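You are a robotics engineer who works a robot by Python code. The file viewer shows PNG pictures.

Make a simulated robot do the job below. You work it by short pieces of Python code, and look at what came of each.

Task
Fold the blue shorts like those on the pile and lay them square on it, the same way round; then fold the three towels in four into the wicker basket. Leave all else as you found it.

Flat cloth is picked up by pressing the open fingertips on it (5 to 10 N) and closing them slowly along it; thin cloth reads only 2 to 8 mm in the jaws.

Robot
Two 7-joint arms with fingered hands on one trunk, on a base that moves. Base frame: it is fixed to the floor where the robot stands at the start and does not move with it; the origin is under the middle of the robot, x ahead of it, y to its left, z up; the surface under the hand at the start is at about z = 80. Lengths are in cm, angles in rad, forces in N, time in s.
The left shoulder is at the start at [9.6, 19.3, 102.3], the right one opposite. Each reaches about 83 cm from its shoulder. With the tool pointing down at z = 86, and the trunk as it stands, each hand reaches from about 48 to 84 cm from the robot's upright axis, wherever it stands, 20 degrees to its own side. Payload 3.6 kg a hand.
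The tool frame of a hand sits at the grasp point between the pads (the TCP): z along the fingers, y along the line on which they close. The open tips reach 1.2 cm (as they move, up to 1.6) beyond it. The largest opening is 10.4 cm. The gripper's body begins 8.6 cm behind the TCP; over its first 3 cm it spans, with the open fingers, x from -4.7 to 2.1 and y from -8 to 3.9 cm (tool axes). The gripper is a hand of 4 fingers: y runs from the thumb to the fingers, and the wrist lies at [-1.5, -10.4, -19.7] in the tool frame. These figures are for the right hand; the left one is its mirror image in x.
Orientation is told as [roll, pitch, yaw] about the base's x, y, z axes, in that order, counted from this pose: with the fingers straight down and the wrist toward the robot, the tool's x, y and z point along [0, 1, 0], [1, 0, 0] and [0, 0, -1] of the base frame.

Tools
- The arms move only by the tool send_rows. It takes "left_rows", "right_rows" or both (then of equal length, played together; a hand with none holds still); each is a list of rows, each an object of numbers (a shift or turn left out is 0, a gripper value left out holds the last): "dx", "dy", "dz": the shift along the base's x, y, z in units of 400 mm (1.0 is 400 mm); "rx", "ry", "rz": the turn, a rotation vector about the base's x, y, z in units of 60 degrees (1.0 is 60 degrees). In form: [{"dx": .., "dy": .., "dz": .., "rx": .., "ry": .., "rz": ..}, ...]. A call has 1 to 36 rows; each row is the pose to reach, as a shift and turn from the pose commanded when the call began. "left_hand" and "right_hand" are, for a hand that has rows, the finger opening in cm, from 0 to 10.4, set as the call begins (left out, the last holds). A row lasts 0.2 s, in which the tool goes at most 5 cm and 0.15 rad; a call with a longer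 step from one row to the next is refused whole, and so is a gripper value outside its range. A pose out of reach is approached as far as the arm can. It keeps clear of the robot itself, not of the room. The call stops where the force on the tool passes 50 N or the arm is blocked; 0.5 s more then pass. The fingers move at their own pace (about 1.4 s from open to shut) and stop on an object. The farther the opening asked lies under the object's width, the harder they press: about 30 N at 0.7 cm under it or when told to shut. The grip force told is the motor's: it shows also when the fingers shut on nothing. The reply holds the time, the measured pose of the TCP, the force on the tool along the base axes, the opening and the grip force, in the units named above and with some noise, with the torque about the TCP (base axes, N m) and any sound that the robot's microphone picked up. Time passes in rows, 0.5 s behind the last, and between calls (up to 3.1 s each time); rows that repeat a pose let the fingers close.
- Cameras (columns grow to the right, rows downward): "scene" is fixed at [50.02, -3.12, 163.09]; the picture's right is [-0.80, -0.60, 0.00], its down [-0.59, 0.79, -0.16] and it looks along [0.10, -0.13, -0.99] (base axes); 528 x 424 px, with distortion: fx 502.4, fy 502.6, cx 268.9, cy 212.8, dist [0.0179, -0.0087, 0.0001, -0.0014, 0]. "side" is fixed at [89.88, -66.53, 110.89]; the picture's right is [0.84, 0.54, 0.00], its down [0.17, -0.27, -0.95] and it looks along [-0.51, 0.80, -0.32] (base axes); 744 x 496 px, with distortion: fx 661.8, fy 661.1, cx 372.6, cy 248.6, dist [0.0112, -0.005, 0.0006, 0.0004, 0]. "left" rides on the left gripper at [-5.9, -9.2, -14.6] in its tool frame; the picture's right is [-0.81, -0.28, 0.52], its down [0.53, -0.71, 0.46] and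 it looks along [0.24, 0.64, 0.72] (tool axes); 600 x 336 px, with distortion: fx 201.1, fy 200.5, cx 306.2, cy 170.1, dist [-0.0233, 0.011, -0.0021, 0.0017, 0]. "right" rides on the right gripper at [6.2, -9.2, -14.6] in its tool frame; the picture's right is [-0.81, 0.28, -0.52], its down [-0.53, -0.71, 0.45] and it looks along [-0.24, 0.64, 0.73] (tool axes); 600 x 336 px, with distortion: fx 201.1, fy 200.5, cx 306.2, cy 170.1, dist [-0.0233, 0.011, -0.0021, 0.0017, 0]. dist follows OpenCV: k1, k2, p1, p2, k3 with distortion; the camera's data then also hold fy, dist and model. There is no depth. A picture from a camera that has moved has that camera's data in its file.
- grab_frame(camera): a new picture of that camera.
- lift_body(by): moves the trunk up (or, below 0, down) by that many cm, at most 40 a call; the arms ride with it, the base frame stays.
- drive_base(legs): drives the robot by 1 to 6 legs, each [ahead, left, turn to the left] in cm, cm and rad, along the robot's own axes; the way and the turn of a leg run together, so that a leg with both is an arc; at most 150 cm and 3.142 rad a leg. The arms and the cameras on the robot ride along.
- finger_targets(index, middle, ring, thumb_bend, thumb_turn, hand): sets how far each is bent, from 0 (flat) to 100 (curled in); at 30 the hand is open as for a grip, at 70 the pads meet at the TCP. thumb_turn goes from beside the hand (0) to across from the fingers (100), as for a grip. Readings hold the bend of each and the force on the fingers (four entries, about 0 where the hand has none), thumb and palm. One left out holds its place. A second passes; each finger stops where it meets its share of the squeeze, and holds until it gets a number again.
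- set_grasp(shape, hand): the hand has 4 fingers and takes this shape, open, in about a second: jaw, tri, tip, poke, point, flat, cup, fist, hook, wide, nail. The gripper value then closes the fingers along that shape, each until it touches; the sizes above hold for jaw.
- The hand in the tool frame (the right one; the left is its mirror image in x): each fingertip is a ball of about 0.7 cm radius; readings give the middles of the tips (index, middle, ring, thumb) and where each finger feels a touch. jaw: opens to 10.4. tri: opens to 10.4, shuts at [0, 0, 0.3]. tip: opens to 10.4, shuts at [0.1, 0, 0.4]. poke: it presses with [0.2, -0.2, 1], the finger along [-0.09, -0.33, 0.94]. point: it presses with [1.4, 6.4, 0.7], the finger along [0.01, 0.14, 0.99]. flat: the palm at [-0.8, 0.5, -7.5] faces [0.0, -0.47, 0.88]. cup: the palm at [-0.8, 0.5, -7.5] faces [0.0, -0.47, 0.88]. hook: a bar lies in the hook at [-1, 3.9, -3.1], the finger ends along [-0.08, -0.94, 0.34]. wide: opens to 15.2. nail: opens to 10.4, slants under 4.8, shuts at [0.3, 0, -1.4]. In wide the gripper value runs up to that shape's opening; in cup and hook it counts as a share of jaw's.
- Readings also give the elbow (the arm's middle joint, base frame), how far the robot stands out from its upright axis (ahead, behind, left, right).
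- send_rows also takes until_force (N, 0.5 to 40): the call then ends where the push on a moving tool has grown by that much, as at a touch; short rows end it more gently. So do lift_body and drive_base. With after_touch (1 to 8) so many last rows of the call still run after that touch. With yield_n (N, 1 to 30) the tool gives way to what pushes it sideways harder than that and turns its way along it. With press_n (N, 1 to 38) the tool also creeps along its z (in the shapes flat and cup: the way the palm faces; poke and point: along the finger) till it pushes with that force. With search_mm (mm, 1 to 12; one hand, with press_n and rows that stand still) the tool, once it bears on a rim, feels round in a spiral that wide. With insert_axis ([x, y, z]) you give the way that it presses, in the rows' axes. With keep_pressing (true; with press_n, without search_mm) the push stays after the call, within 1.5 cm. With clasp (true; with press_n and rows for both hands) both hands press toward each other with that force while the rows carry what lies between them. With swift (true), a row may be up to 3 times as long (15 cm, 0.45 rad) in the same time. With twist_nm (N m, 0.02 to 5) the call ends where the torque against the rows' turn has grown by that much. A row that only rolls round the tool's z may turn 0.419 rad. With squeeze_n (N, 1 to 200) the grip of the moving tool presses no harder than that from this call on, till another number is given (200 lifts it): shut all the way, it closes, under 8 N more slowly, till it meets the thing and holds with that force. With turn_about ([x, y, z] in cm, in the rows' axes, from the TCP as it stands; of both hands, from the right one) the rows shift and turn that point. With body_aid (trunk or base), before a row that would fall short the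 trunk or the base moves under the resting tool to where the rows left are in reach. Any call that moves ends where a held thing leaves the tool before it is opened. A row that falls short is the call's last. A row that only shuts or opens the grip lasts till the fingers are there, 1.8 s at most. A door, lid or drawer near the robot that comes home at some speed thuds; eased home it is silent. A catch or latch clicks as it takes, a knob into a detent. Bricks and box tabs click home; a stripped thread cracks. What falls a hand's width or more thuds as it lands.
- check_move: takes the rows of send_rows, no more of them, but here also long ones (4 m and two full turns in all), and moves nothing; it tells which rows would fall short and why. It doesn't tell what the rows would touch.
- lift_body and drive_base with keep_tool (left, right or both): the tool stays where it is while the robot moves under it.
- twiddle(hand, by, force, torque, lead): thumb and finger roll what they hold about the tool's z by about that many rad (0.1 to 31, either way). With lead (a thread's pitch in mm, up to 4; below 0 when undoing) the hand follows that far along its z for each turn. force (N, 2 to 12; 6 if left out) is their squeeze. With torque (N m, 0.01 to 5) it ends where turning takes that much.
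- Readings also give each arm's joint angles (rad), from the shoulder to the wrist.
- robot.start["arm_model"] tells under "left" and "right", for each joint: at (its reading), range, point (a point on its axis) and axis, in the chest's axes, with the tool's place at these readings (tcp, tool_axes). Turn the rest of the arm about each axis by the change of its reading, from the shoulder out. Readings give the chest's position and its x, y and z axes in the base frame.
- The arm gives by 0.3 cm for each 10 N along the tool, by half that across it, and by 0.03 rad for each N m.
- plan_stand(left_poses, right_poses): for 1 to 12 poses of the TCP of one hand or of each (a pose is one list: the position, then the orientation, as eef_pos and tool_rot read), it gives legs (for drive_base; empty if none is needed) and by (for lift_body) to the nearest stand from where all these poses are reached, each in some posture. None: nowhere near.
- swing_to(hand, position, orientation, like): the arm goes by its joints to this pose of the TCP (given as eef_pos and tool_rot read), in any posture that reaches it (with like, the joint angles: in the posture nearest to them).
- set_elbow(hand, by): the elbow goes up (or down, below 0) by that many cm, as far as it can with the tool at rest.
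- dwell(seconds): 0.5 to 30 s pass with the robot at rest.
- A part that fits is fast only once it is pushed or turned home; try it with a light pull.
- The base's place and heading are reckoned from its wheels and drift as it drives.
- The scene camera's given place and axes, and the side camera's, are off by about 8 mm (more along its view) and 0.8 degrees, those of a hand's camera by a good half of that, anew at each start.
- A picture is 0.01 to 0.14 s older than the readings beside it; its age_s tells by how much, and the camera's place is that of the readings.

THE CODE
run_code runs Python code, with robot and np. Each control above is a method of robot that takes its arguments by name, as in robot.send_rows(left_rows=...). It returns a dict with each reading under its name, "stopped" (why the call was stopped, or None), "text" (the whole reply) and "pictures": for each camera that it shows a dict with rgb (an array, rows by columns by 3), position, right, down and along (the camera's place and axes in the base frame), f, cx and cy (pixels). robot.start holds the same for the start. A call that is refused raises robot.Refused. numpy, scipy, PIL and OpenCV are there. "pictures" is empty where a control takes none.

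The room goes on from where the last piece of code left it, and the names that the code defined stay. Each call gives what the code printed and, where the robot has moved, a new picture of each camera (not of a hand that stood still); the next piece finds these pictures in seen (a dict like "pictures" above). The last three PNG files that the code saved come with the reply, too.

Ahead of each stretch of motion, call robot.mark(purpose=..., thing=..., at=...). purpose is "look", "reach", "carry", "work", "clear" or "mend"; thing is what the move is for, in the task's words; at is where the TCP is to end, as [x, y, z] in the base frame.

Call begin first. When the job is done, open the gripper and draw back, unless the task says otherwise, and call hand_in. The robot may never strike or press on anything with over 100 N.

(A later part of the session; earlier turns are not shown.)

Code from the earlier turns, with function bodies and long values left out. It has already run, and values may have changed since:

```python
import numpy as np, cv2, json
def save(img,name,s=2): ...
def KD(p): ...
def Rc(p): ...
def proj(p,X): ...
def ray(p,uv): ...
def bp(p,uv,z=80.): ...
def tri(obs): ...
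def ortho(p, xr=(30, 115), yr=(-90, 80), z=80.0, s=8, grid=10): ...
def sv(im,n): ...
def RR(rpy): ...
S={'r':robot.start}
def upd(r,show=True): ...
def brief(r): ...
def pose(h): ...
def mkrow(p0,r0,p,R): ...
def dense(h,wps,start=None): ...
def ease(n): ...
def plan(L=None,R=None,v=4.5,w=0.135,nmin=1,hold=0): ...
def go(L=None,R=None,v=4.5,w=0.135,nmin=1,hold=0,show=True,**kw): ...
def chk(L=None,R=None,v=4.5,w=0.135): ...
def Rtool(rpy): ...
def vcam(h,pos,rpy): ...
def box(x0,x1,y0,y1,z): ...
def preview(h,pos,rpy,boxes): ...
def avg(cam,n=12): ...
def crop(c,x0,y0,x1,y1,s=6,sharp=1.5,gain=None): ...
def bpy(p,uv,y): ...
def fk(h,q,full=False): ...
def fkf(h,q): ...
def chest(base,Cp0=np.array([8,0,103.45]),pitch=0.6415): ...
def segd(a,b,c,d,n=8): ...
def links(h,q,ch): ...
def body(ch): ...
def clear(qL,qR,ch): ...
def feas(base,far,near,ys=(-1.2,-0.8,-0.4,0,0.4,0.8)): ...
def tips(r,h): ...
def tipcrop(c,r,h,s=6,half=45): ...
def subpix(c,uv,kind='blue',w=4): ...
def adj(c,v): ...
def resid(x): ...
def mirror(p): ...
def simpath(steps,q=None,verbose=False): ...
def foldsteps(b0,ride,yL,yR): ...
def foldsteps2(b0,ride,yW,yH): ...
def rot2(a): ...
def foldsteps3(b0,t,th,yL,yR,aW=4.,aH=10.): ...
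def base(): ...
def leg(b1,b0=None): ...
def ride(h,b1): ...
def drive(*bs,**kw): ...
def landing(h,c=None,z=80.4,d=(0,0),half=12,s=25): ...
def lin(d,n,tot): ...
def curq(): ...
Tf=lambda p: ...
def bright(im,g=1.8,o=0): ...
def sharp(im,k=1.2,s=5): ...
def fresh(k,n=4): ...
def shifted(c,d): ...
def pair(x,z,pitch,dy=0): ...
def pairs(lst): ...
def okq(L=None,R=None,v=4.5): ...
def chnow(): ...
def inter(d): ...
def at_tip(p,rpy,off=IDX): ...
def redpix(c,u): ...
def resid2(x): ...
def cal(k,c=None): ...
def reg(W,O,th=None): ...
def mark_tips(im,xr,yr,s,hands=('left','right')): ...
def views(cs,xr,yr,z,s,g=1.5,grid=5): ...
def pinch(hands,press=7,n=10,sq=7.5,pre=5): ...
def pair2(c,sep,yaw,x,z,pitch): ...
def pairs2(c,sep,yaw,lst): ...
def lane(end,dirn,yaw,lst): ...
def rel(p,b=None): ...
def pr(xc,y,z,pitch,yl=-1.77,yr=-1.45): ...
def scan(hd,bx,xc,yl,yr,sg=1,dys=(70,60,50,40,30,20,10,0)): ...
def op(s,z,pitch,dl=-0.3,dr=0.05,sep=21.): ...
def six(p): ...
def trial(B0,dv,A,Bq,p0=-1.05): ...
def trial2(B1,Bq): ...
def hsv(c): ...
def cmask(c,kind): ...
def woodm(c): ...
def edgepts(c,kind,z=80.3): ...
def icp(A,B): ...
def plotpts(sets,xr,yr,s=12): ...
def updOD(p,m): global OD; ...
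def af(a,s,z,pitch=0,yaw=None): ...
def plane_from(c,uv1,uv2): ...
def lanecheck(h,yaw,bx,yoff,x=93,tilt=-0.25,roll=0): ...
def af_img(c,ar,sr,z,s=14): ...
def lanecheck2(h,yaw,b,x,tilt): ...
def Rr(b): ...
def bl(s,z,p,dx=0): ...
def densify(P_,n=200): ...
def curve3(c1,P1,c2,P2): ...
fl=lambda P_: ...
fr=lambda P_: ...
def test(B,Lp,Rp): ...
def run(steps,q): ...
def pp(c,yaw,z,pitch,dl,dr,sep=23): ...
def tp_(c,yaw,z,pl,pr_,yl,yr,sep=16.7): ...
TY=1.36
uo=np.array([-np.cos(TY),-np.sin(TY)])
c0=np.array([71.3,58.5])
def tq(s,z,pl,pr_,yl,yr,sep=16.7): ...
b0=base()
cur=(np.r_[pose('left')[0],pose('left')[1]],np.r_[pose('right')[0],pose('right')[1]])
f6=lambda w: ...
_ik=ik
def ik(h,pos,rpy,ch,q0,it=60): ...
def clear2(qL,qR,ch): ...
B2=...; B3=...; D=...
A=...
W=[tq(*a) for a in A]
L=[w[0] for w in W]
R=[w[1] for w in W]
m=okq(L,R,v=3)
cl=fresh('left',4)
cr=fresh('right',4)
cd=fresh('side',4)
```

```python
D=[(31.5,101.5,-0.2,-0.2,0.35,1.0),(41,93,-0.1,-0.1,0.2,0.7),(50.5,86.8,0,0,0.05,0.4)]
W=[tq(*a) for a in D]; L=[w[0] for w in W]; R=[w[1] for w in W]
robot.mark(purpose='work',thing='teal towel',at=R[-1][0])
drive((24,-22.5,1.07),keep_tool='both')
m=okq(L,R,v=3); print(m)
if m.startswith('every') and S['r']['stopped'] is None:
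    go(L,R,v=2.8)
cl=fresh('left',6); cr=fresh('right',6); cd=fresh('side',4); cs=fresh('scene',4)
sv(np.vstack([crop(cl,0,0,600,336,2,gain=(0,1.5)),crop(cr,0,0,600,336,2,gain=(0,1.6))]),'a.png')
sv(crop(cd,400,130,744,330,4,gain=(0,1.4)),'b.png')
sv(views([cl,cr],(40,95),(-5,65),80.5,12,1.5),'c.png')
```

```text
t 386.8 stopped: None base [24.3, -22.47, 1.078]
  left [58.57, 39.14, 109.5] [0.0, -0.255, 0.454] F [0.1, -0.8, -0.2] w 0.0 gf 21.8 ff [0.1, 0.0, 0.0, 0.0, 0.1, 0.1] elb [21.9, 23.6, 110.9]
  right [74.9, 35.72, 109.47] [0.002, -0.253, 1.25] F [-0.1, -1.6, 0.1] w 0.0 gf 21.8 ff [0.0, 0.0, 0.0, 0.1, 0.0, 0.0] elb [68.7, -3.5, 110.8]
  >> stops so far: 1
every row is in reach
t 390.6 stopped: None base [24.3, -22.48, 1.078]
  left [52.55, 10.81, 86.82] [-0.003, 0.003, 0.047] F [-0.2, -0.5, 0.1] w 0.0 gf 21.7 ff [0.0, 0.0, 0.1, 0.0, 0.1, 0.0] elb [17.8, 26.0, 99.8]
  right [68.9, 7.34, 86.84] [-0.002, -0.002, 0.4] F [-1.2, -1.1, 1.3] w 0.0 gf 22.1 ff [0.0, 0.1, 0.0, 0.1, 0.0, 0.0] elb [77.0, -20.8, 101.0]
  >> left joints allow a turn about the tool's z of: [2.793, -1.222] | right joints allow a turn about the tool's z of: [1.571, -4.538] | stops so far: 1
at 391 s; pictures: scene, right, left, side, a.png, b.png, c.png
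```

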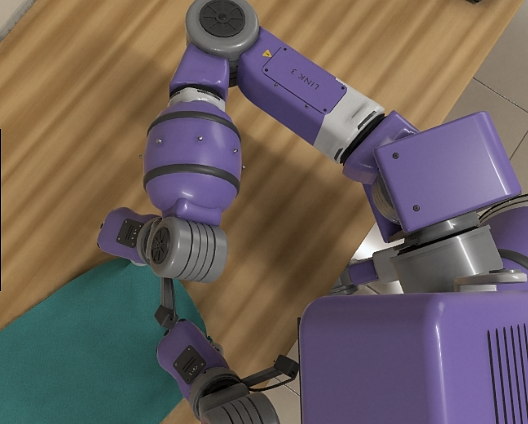

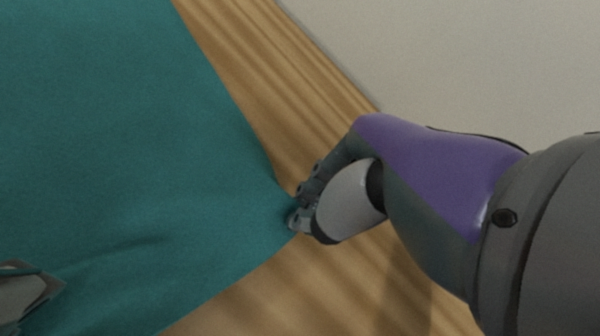

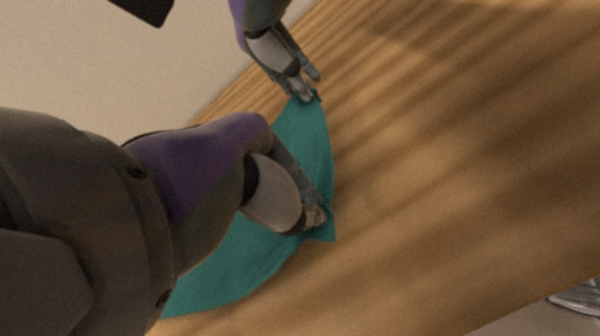

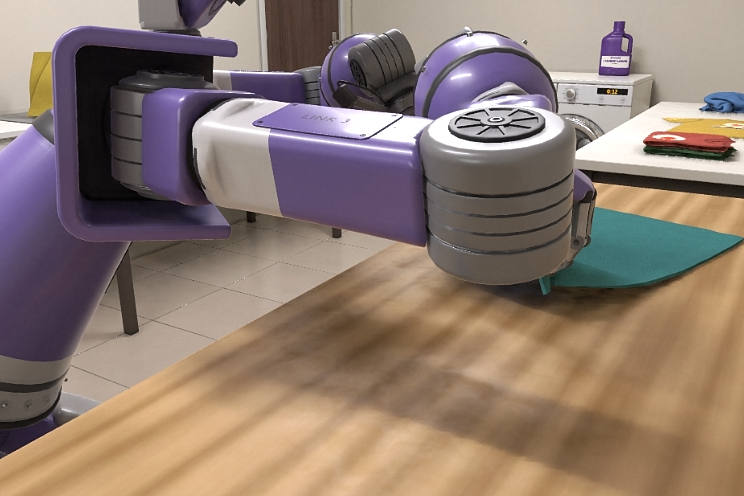

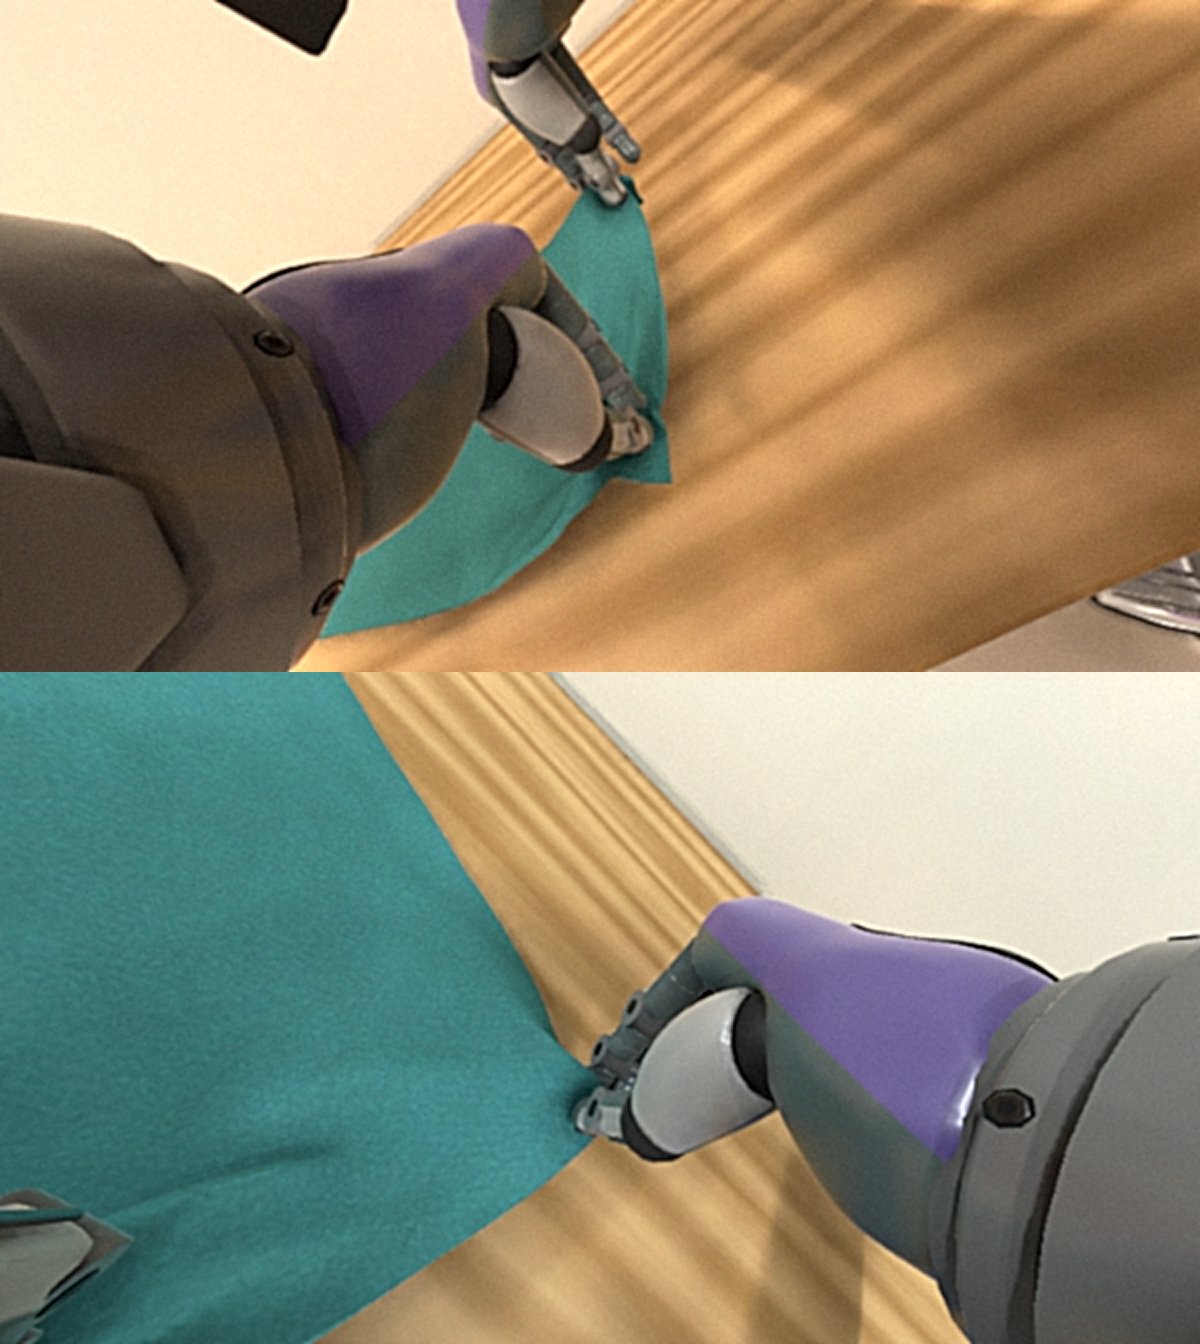

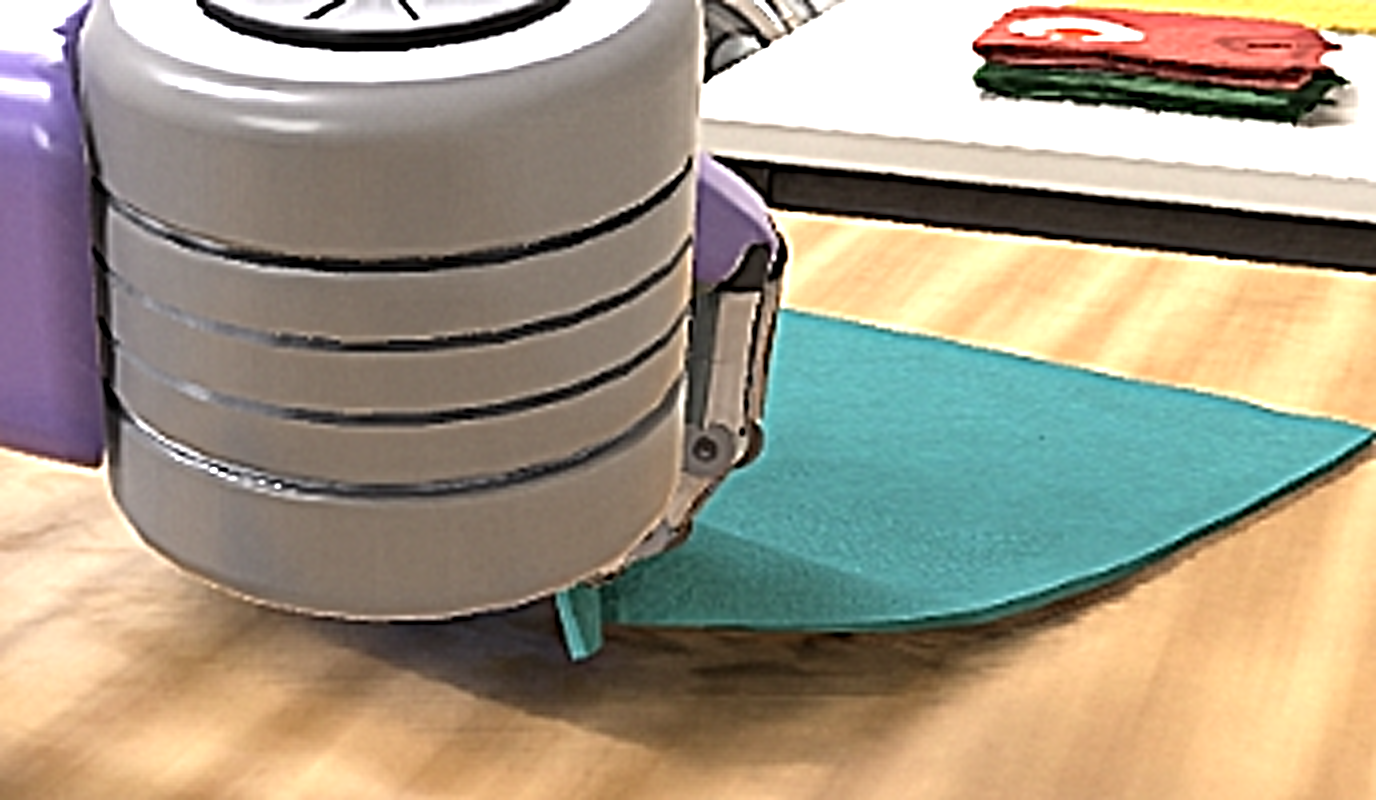

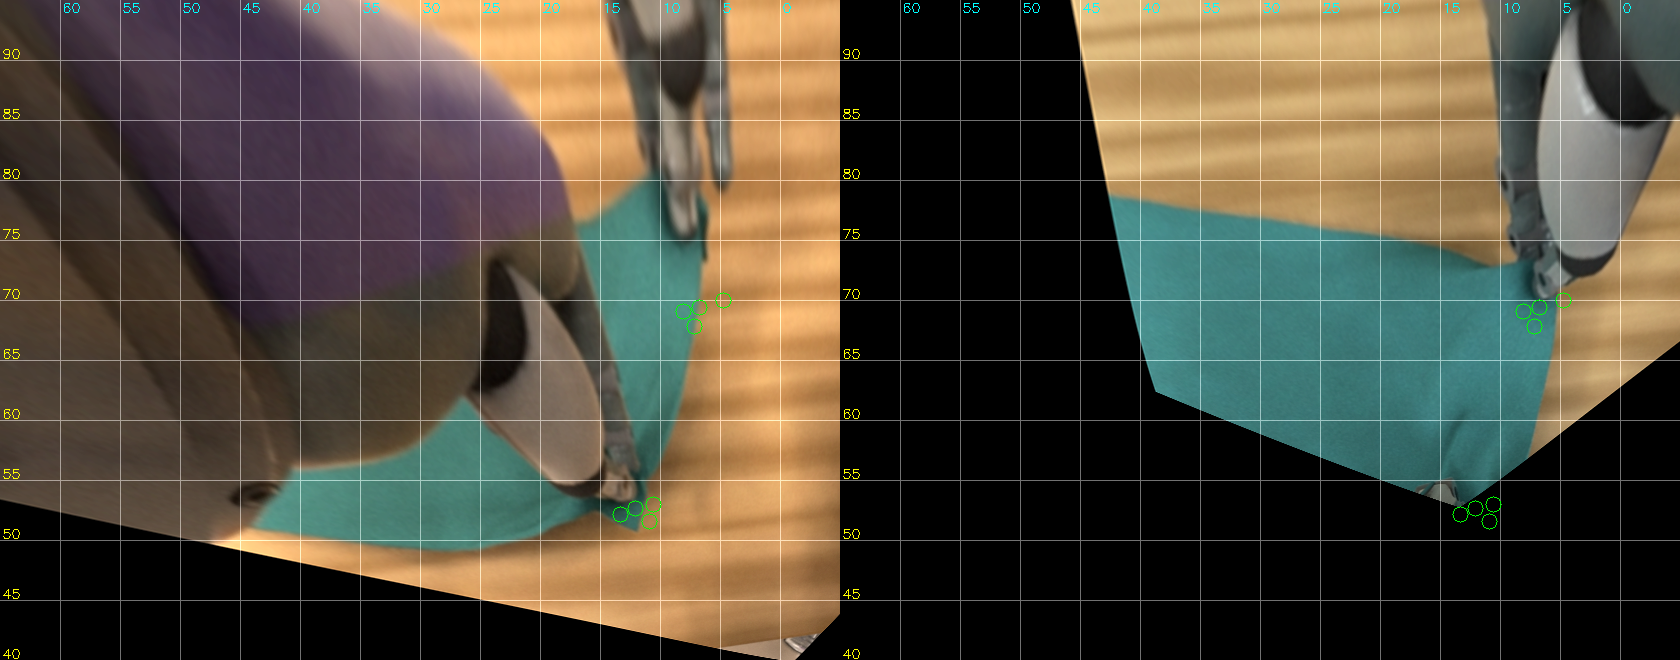

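```python
pl,prr=pose('left')[0],pose('right')[0]
L1=[([pl[0]-0.1,pl[1],84.7],[0,0,0.0]),([pl[0]-0.3,pl[1]+0.3,82.4],[0,0,-0.05])]
R1=[([prr[0],prr[1],84.7],[0,0,0.3]),([prr[0]-1.7,prr[1]+0.8,82.5],[0,0,0.25])]
L2=[([pl[0]-2.0,pl[1]+0.2,81.9],[0,0,-0.05])]; R2=[([prr[0]+1.2,prr[1]-0.2,81.9],[0,0,0.25])]
m=okq(L1+L2,R1+R2); print(m)
if m.startswith('every'):
    robot.mark(purpose='work',thing='teal towel',at=R2[-1][0])
    go(L1,R1,v=1.2)
    go(L2,R2,nmin=4,left_hand=4.2,right_hand=4.4)
cl=fresh('left',6); cr=fresh('right',6); cd=fresh('side',4); cs=fresh('scene',4)
sv(np.hstack([crop(cl,180,20,420,320,3,gain=(0,1.6)),crop(cr,0,36,400,336,3,gain=(0,1.6))]),'a.png')
sv(crop(cd,400,180,744,350,4,gain=(0,1.4)),'b.png')
sv(views([cl,cr,cs],(40,85),(-5,35),80.5,16,1.5),'c.png')
```

```text
every row is in reach
t 392.7 stopped: None base [24.3, -22.48, 1.078]
  left [52.22, 11.14, 82.4] [0.0, -0.002, -0.049] F [-0.2, -0.7, 0.3] w 0.0 gf 21.2 ff [0.0, 0.0, 0.0, 0.0, 0.0, 0.0] elb [16.3, 25.9, 97.0]
  right [67.2, 8.13, 82.43] [0.002, -0.002, 0.25] F [-0.6, -1.8, 1.2] w 0.0 gf 21.6 ff [0.0, 0.1, 0.0, 0.0, 0.0, 0.1] elb [76.6, -17.6, 101.5]
  >> left joints allow a turn about the tool's z of: [2.443, -1.396] | right joints allow a turn about the tool's z of: [1.047, -4.712] | stops so far: 1
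t 393.9 stopped: None base [24.3, -22.48, 1.078]
  left [50.6, 10.98, 81.86] [0.0, -0.002, -0.049] F [0.0, -0.5, 0.0] w 4.39 gf 0.0 ff [0.0, 0.0, 0.0, 0.0, 0.1, 0.0] elb [14.8, 26.0, 96.6]
  right [70.1, 7.17, 81.91] [0.002, 0.0, 0.25] F [-0.8, -1.8, 1.3] w 4.43 gf 0.1 ff [0.0, 0.0, 0.1, 0.1, 0.0, 0.1] elb [77.0, -20.6, 101.3]
  >> left joints allow a turn about the tool's z of: [2.269, -1.571] | right joints allow a turn about the tool's z of: [1.047, -4.712] | stops so far: 1
at 394 s; pictures: scene, right, left, side, a.png, b.png, c.png
```

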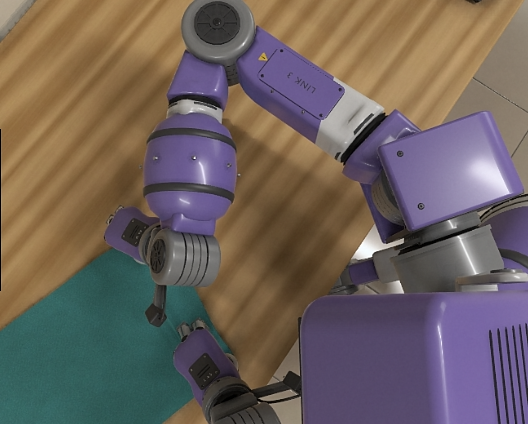

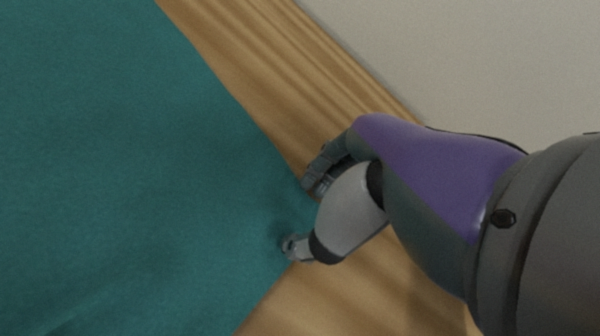

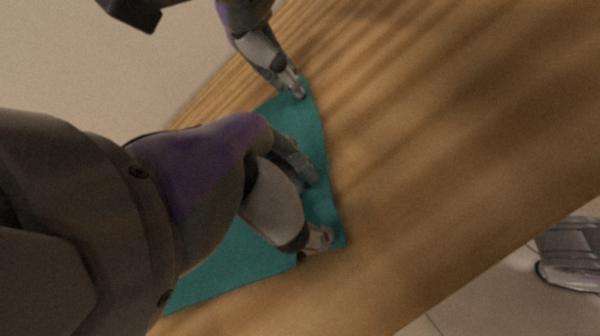

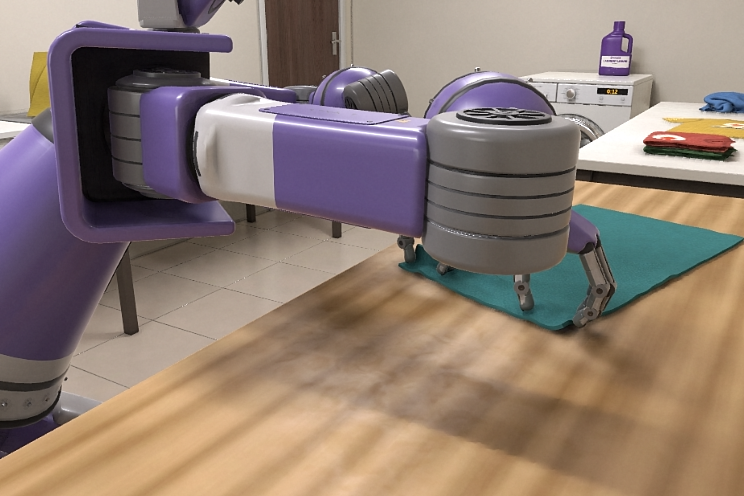

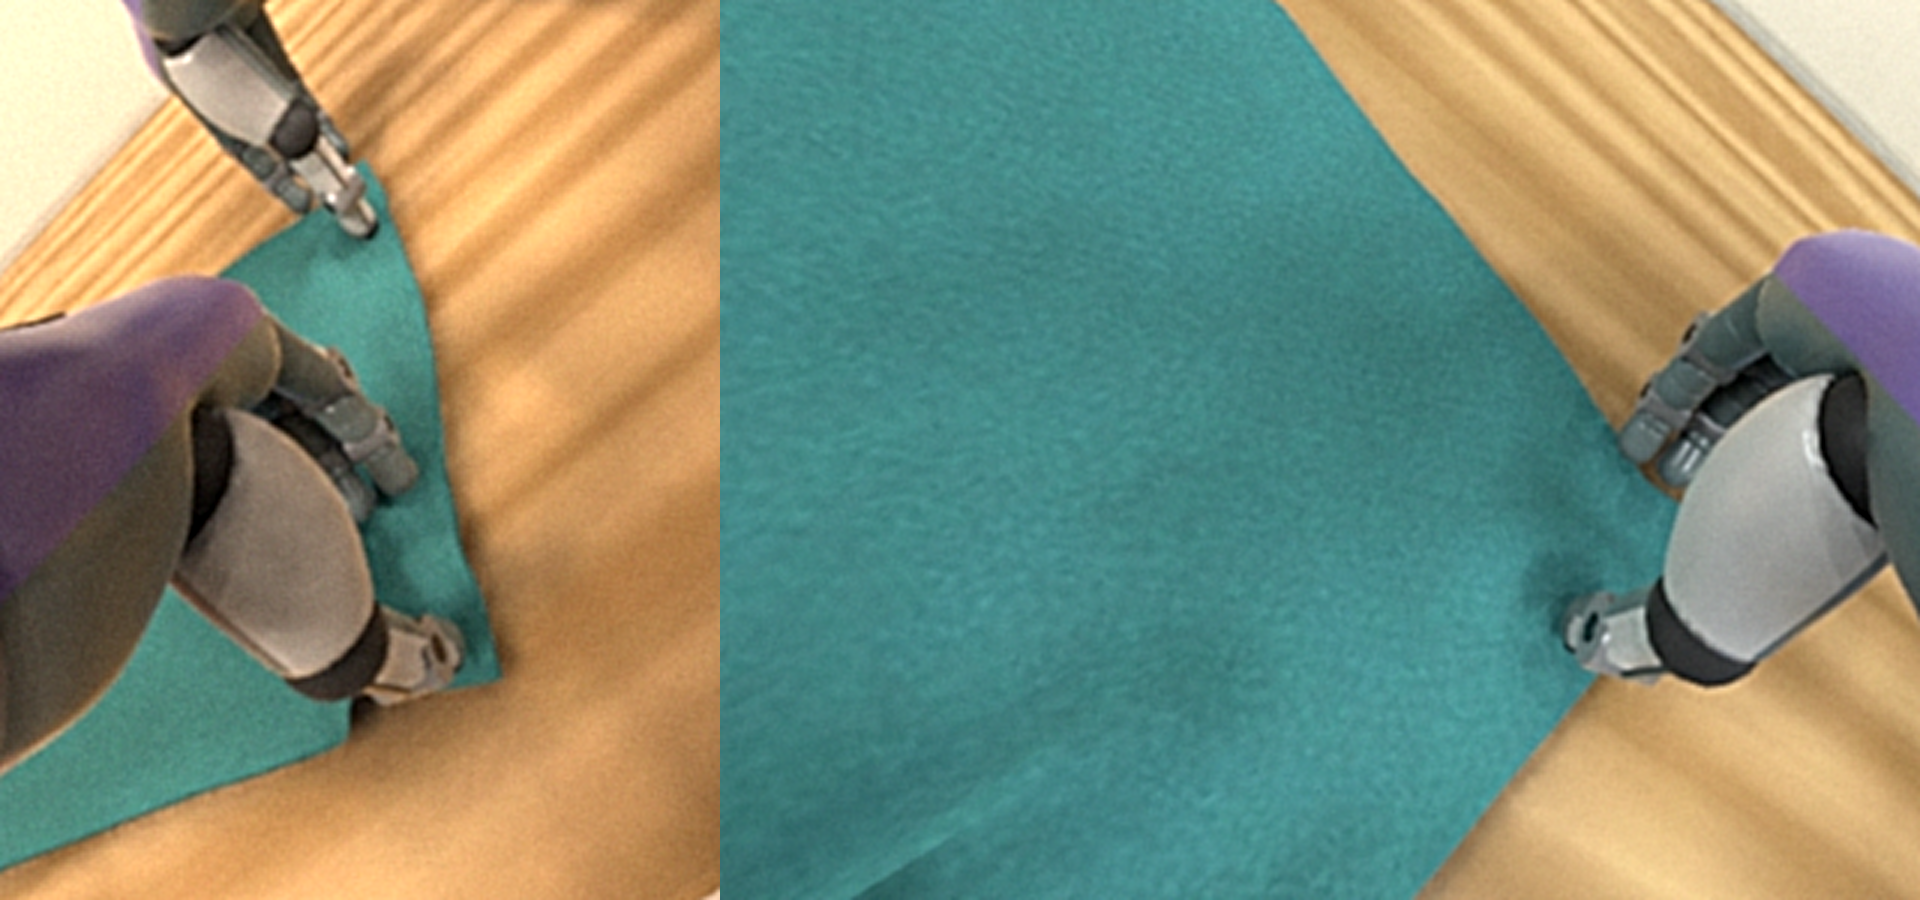

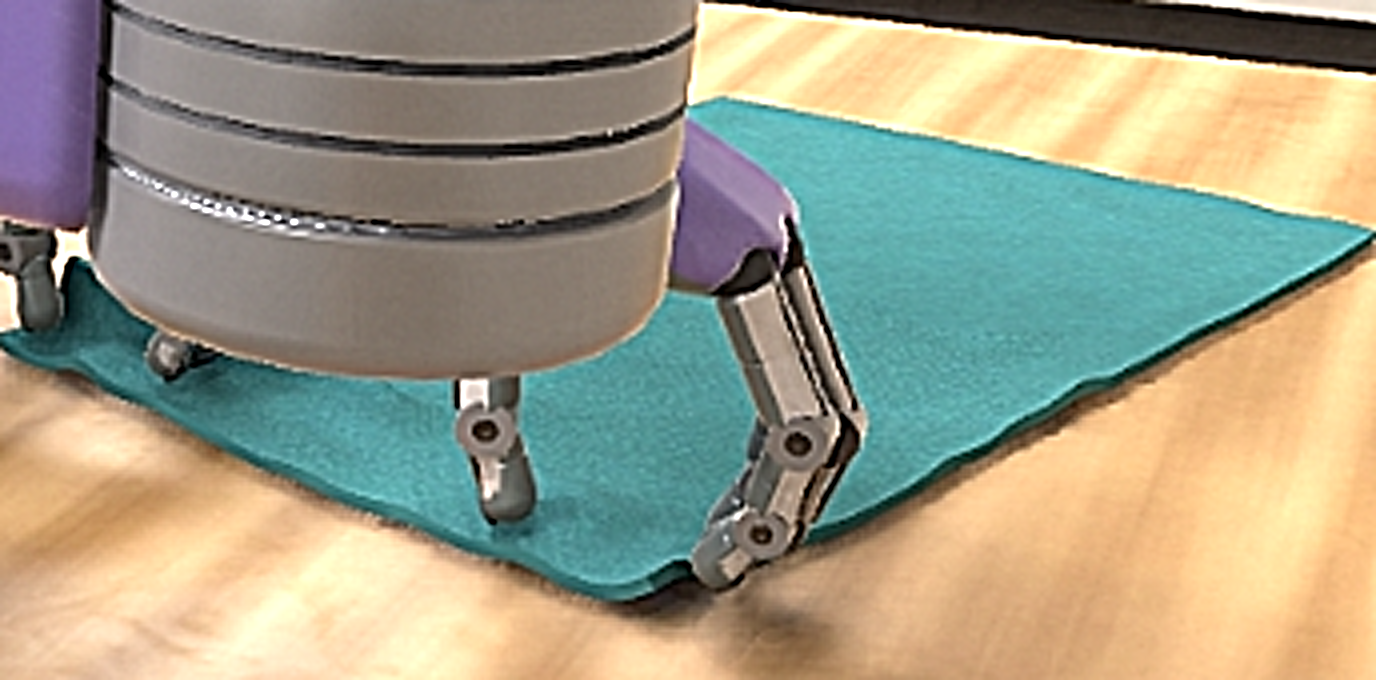

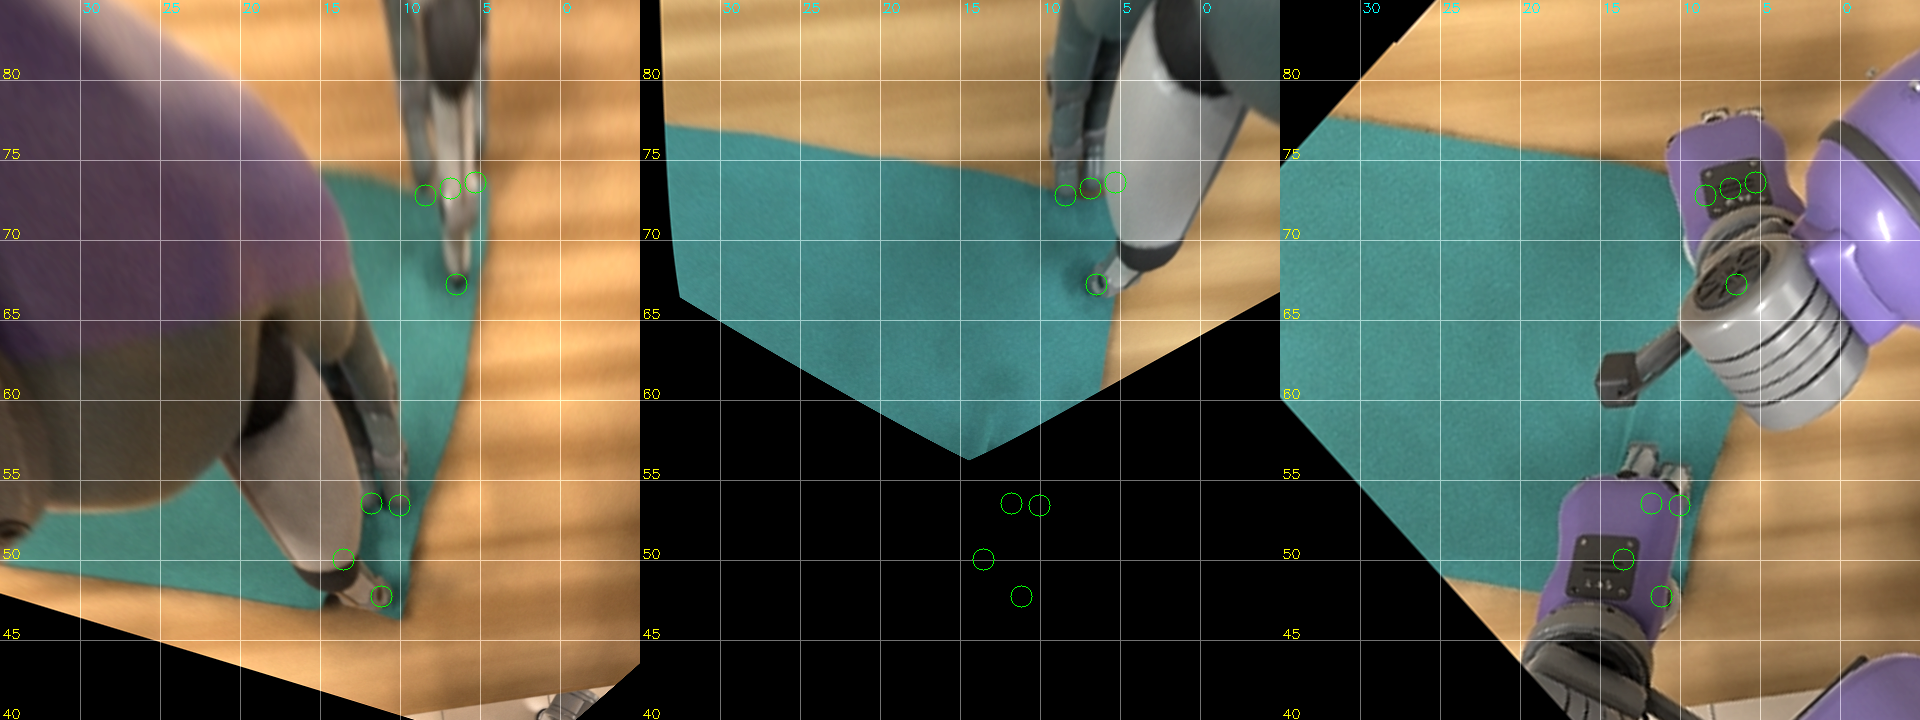

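```python
pl,prr=pose('left')[0],pose('right')[0]
L=[([pl[0],pl[1]-0.3,81.45],[0,0,-0.05]),([pl[0]-0.4,pl[1]-2.6,81.5],[0,0,-0.05])]
R=[([prr[0]+0.3,prr[1],83],[0,0,0.25]),([prr[0]+1,prr[1],87],[0,0,0.3])]
robot.mark(purpose='work',thing='teal towel',at=L[-1][0])
go(L,R,v=1.3)
hd=base()[2]; pl,prr=pose('left')[0],pose('right')[0]
L=[([pl[0]-0.5,pl[1],88],[0,0,0.05]),(rel([56,19.5,96]),[0,0,hd])]
R=[([prr[0],prr[1]+1,92],[0,0,0.5]),(rel([56,-19.5,96]),[0,0,hd])]
m=okq(L,R); print(m)
robot.mark(purpose='clear',thing='teal towel',at=R[-1][0])
if m.startswith('every'): go(L,R,right_hand=5.3)
cl=fresh('left',6); cr=fresh('right',6); cd=fresh('side',4); cs=fresh('scene',4)
sv(np.hstack([views([cl,cr],(40,95),(-5,65),80.4,9,1.5)]),'a.png')
sv(np.hstack([views([cs,cd],(40,95),(-5,65),80.4,9,1.2)]),'b.png')
```

```text
t 395.6 stopped: None base [24.3, -22.48, 1.078]
  left [50.17, 8.39, 81.58] [0.0, -0.002, -0.049] F [-0.3, -0.2, 1.0] w 4.25 gf 0.1 ff [0.1, 0.1, 0.1, 0.0, 0.0, 0.1] elb [15.8, 26.0, 96.6]
  right [71.12, 7.19, 87.06] [-0.003, 0.002, 0.302] F [-0.6, -1.7, 1.1] w 4.43 gf 0.1 ff [0.1, 0.0, 0.2, 0.1, 0.1, 0.1] elb [77.0, -21.5, 103.4]
  >> left joints allow a turn about the tool's z of: [2.094, -2.269] | right joints allow a turn about the tool's z of: [1.571, -4.538] | stops so far: 1
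every row is in reach
t 399.3 stopped: None base [24.3, -22.48, 1.078]
  left [33.64, 36.15, 95.93] [0.004, 0.002, 1.077] F [0.0, -0.8, -0.1] w 4.43 gf 0.0 ff [0.0, 0.1, 0.0, 0.1, 0.0, 0.0] elb [1.0, 24.6, 104.2]
  right [67.92, 17.59, 95.99] [0.0, 0.002, 1.078] F [-0.1, -0.8, 0.1] w 5.11 gf 0.1 ff [0.0, 0.0, 0.0, 0.0, 0.1, 0.1] elb [76.2, -16.9, 106.3]
  >> left joints allow a turn about the tool's z of: [2.269, -2.443] | right joints allow a turn about the tool's z of: [2.443, -2.269] | stops so far: 1
at 399 s; pictures: scene, right, left, side, a.png, b.png
```

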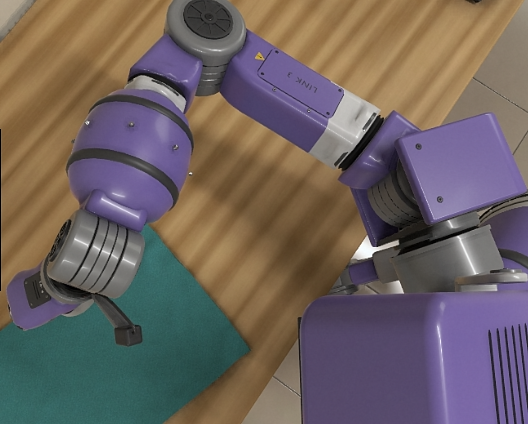

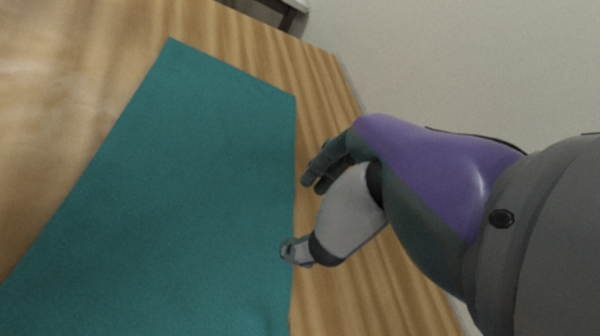

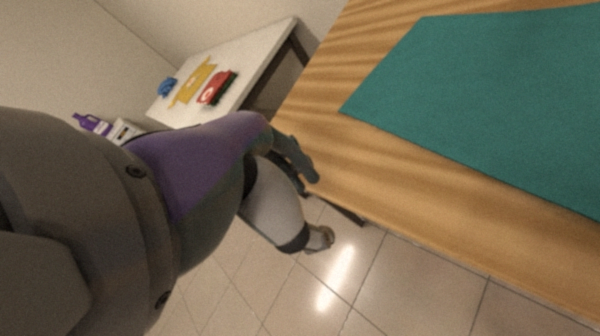

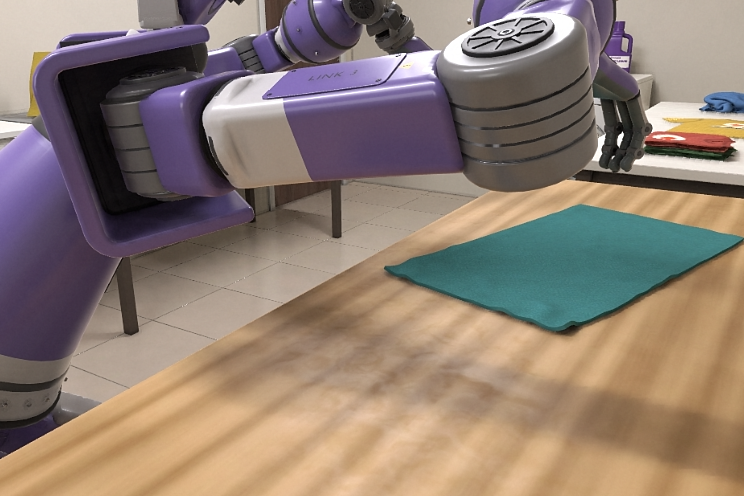

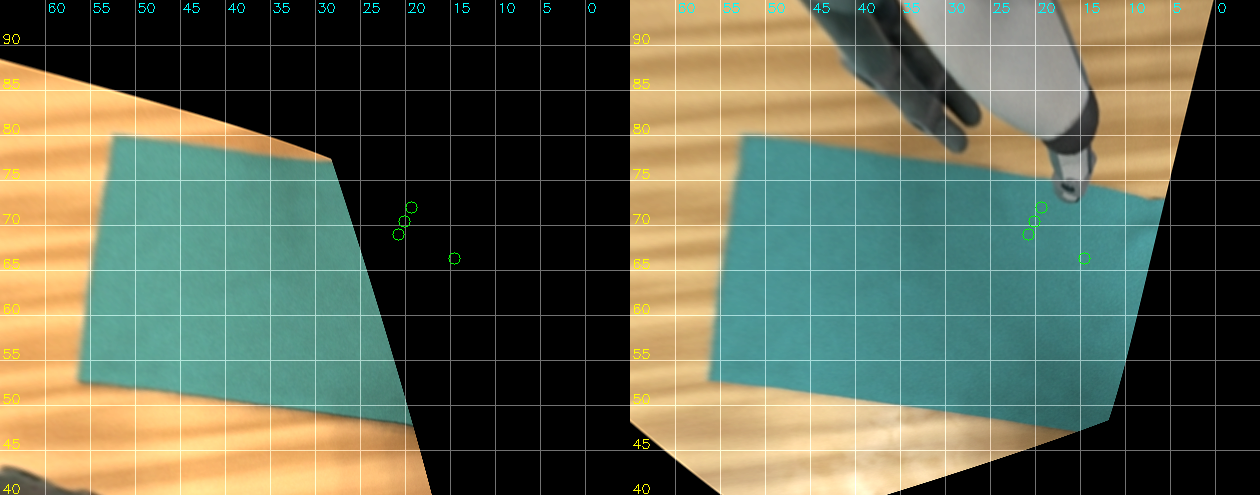

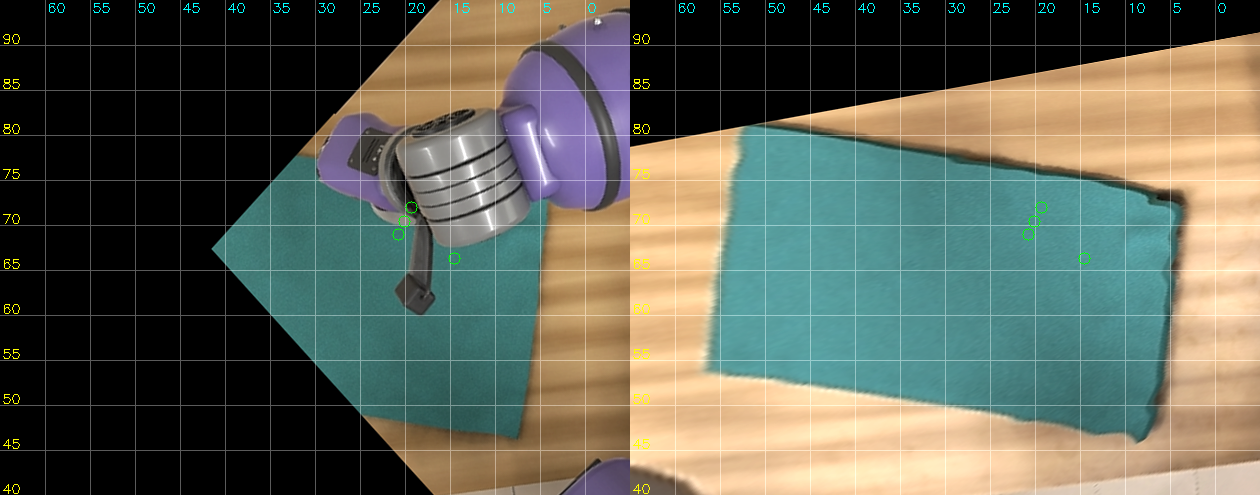

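```python
cd=fresh('side',16)
sv(np.hstack([crop(cd,520,295,610,345,11,gain=(0,1.5)),crop(cd,375,240,445,290,11,gain=(0,1.5))]),'a.png')
print(bp(cd,[(556,331),(574,322),(582,325),(385,268)],80.6))
```

```text
[[72.35001971  3.45430991 80.6       ]
 [72.95732199  6.76614752 80.6       ]
 [73.92400327  6.56679567 80.6       ]
 [46.74057221  7.5346412  80.6       ]]
at 399 s; pictures: a.png
```

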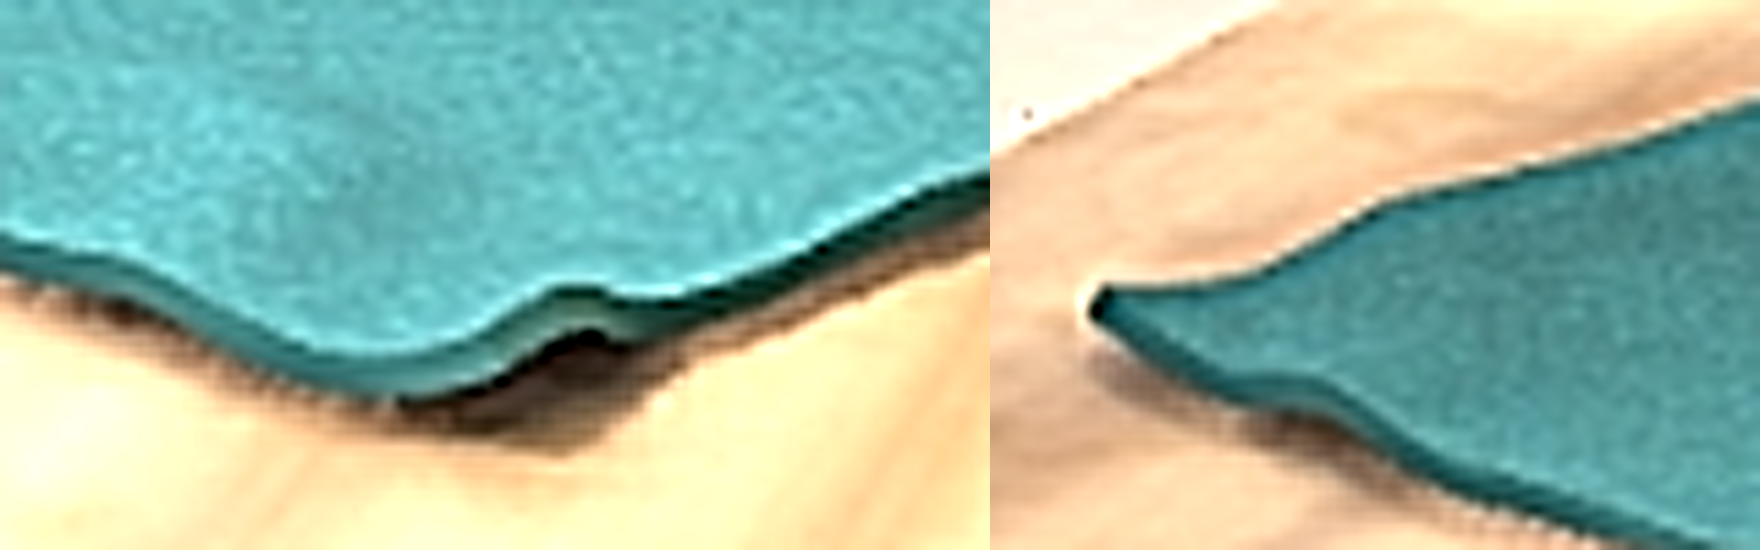

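```python
OC=np.array([62.9,30.2]); OY=-0.1445
b=[*(OC-59.0*np.array([np.cos(OY),np.sin(OY)])),OY]
robot.mark(purpose='reach',thing='teal towel',at=ride('right',b))
upd(robot.set_grasp(shape='jaw',hand='left'),False)
drive(b)
cs=fresh('scene',4); cl=fresh('left',6); cr=fresh('right',6); cd=fresh('side',4)
sv(views([cl,cr],(40,95),(-5,65),80.4,11,1.4),'b.png')
Es=edgepts(cs,'teal',80.4); El=edgepts(cl,'teal',80.4); Er=edgepts(cr,'teal',80.4)
sv(plotpts([Es,El,Er],(40,95),(-5,65)),'a.png')
```

```text
t 406.5 stopped: None base [4.55, 39.6, -0.166]
  left [62.59, 49.62, 95.93] [0.002, 0.003, -0.164] F [-0.6, 0.0, -0.1] w 9.83 gf 0.1 ff [0.0, 0.0, 0.0, 0.0, 0.0, 0.0] elb [41.2, 76.7, 104.2]
  right [56.16, 11.17, 95.97] [0.0, 0.002, -0.166] F [-1.2, 0.4, 0.2] w 5.11 gf 0.0 ff [0.0, 0.0, 0.0, 0.0, 0.1, 0.1] elb [26.1, -7.8, 106.3]
  >> stops so far: 1 | cut short: leg 1
at 406 s; pictures: scene, right, left, side, b.png, a.png
```

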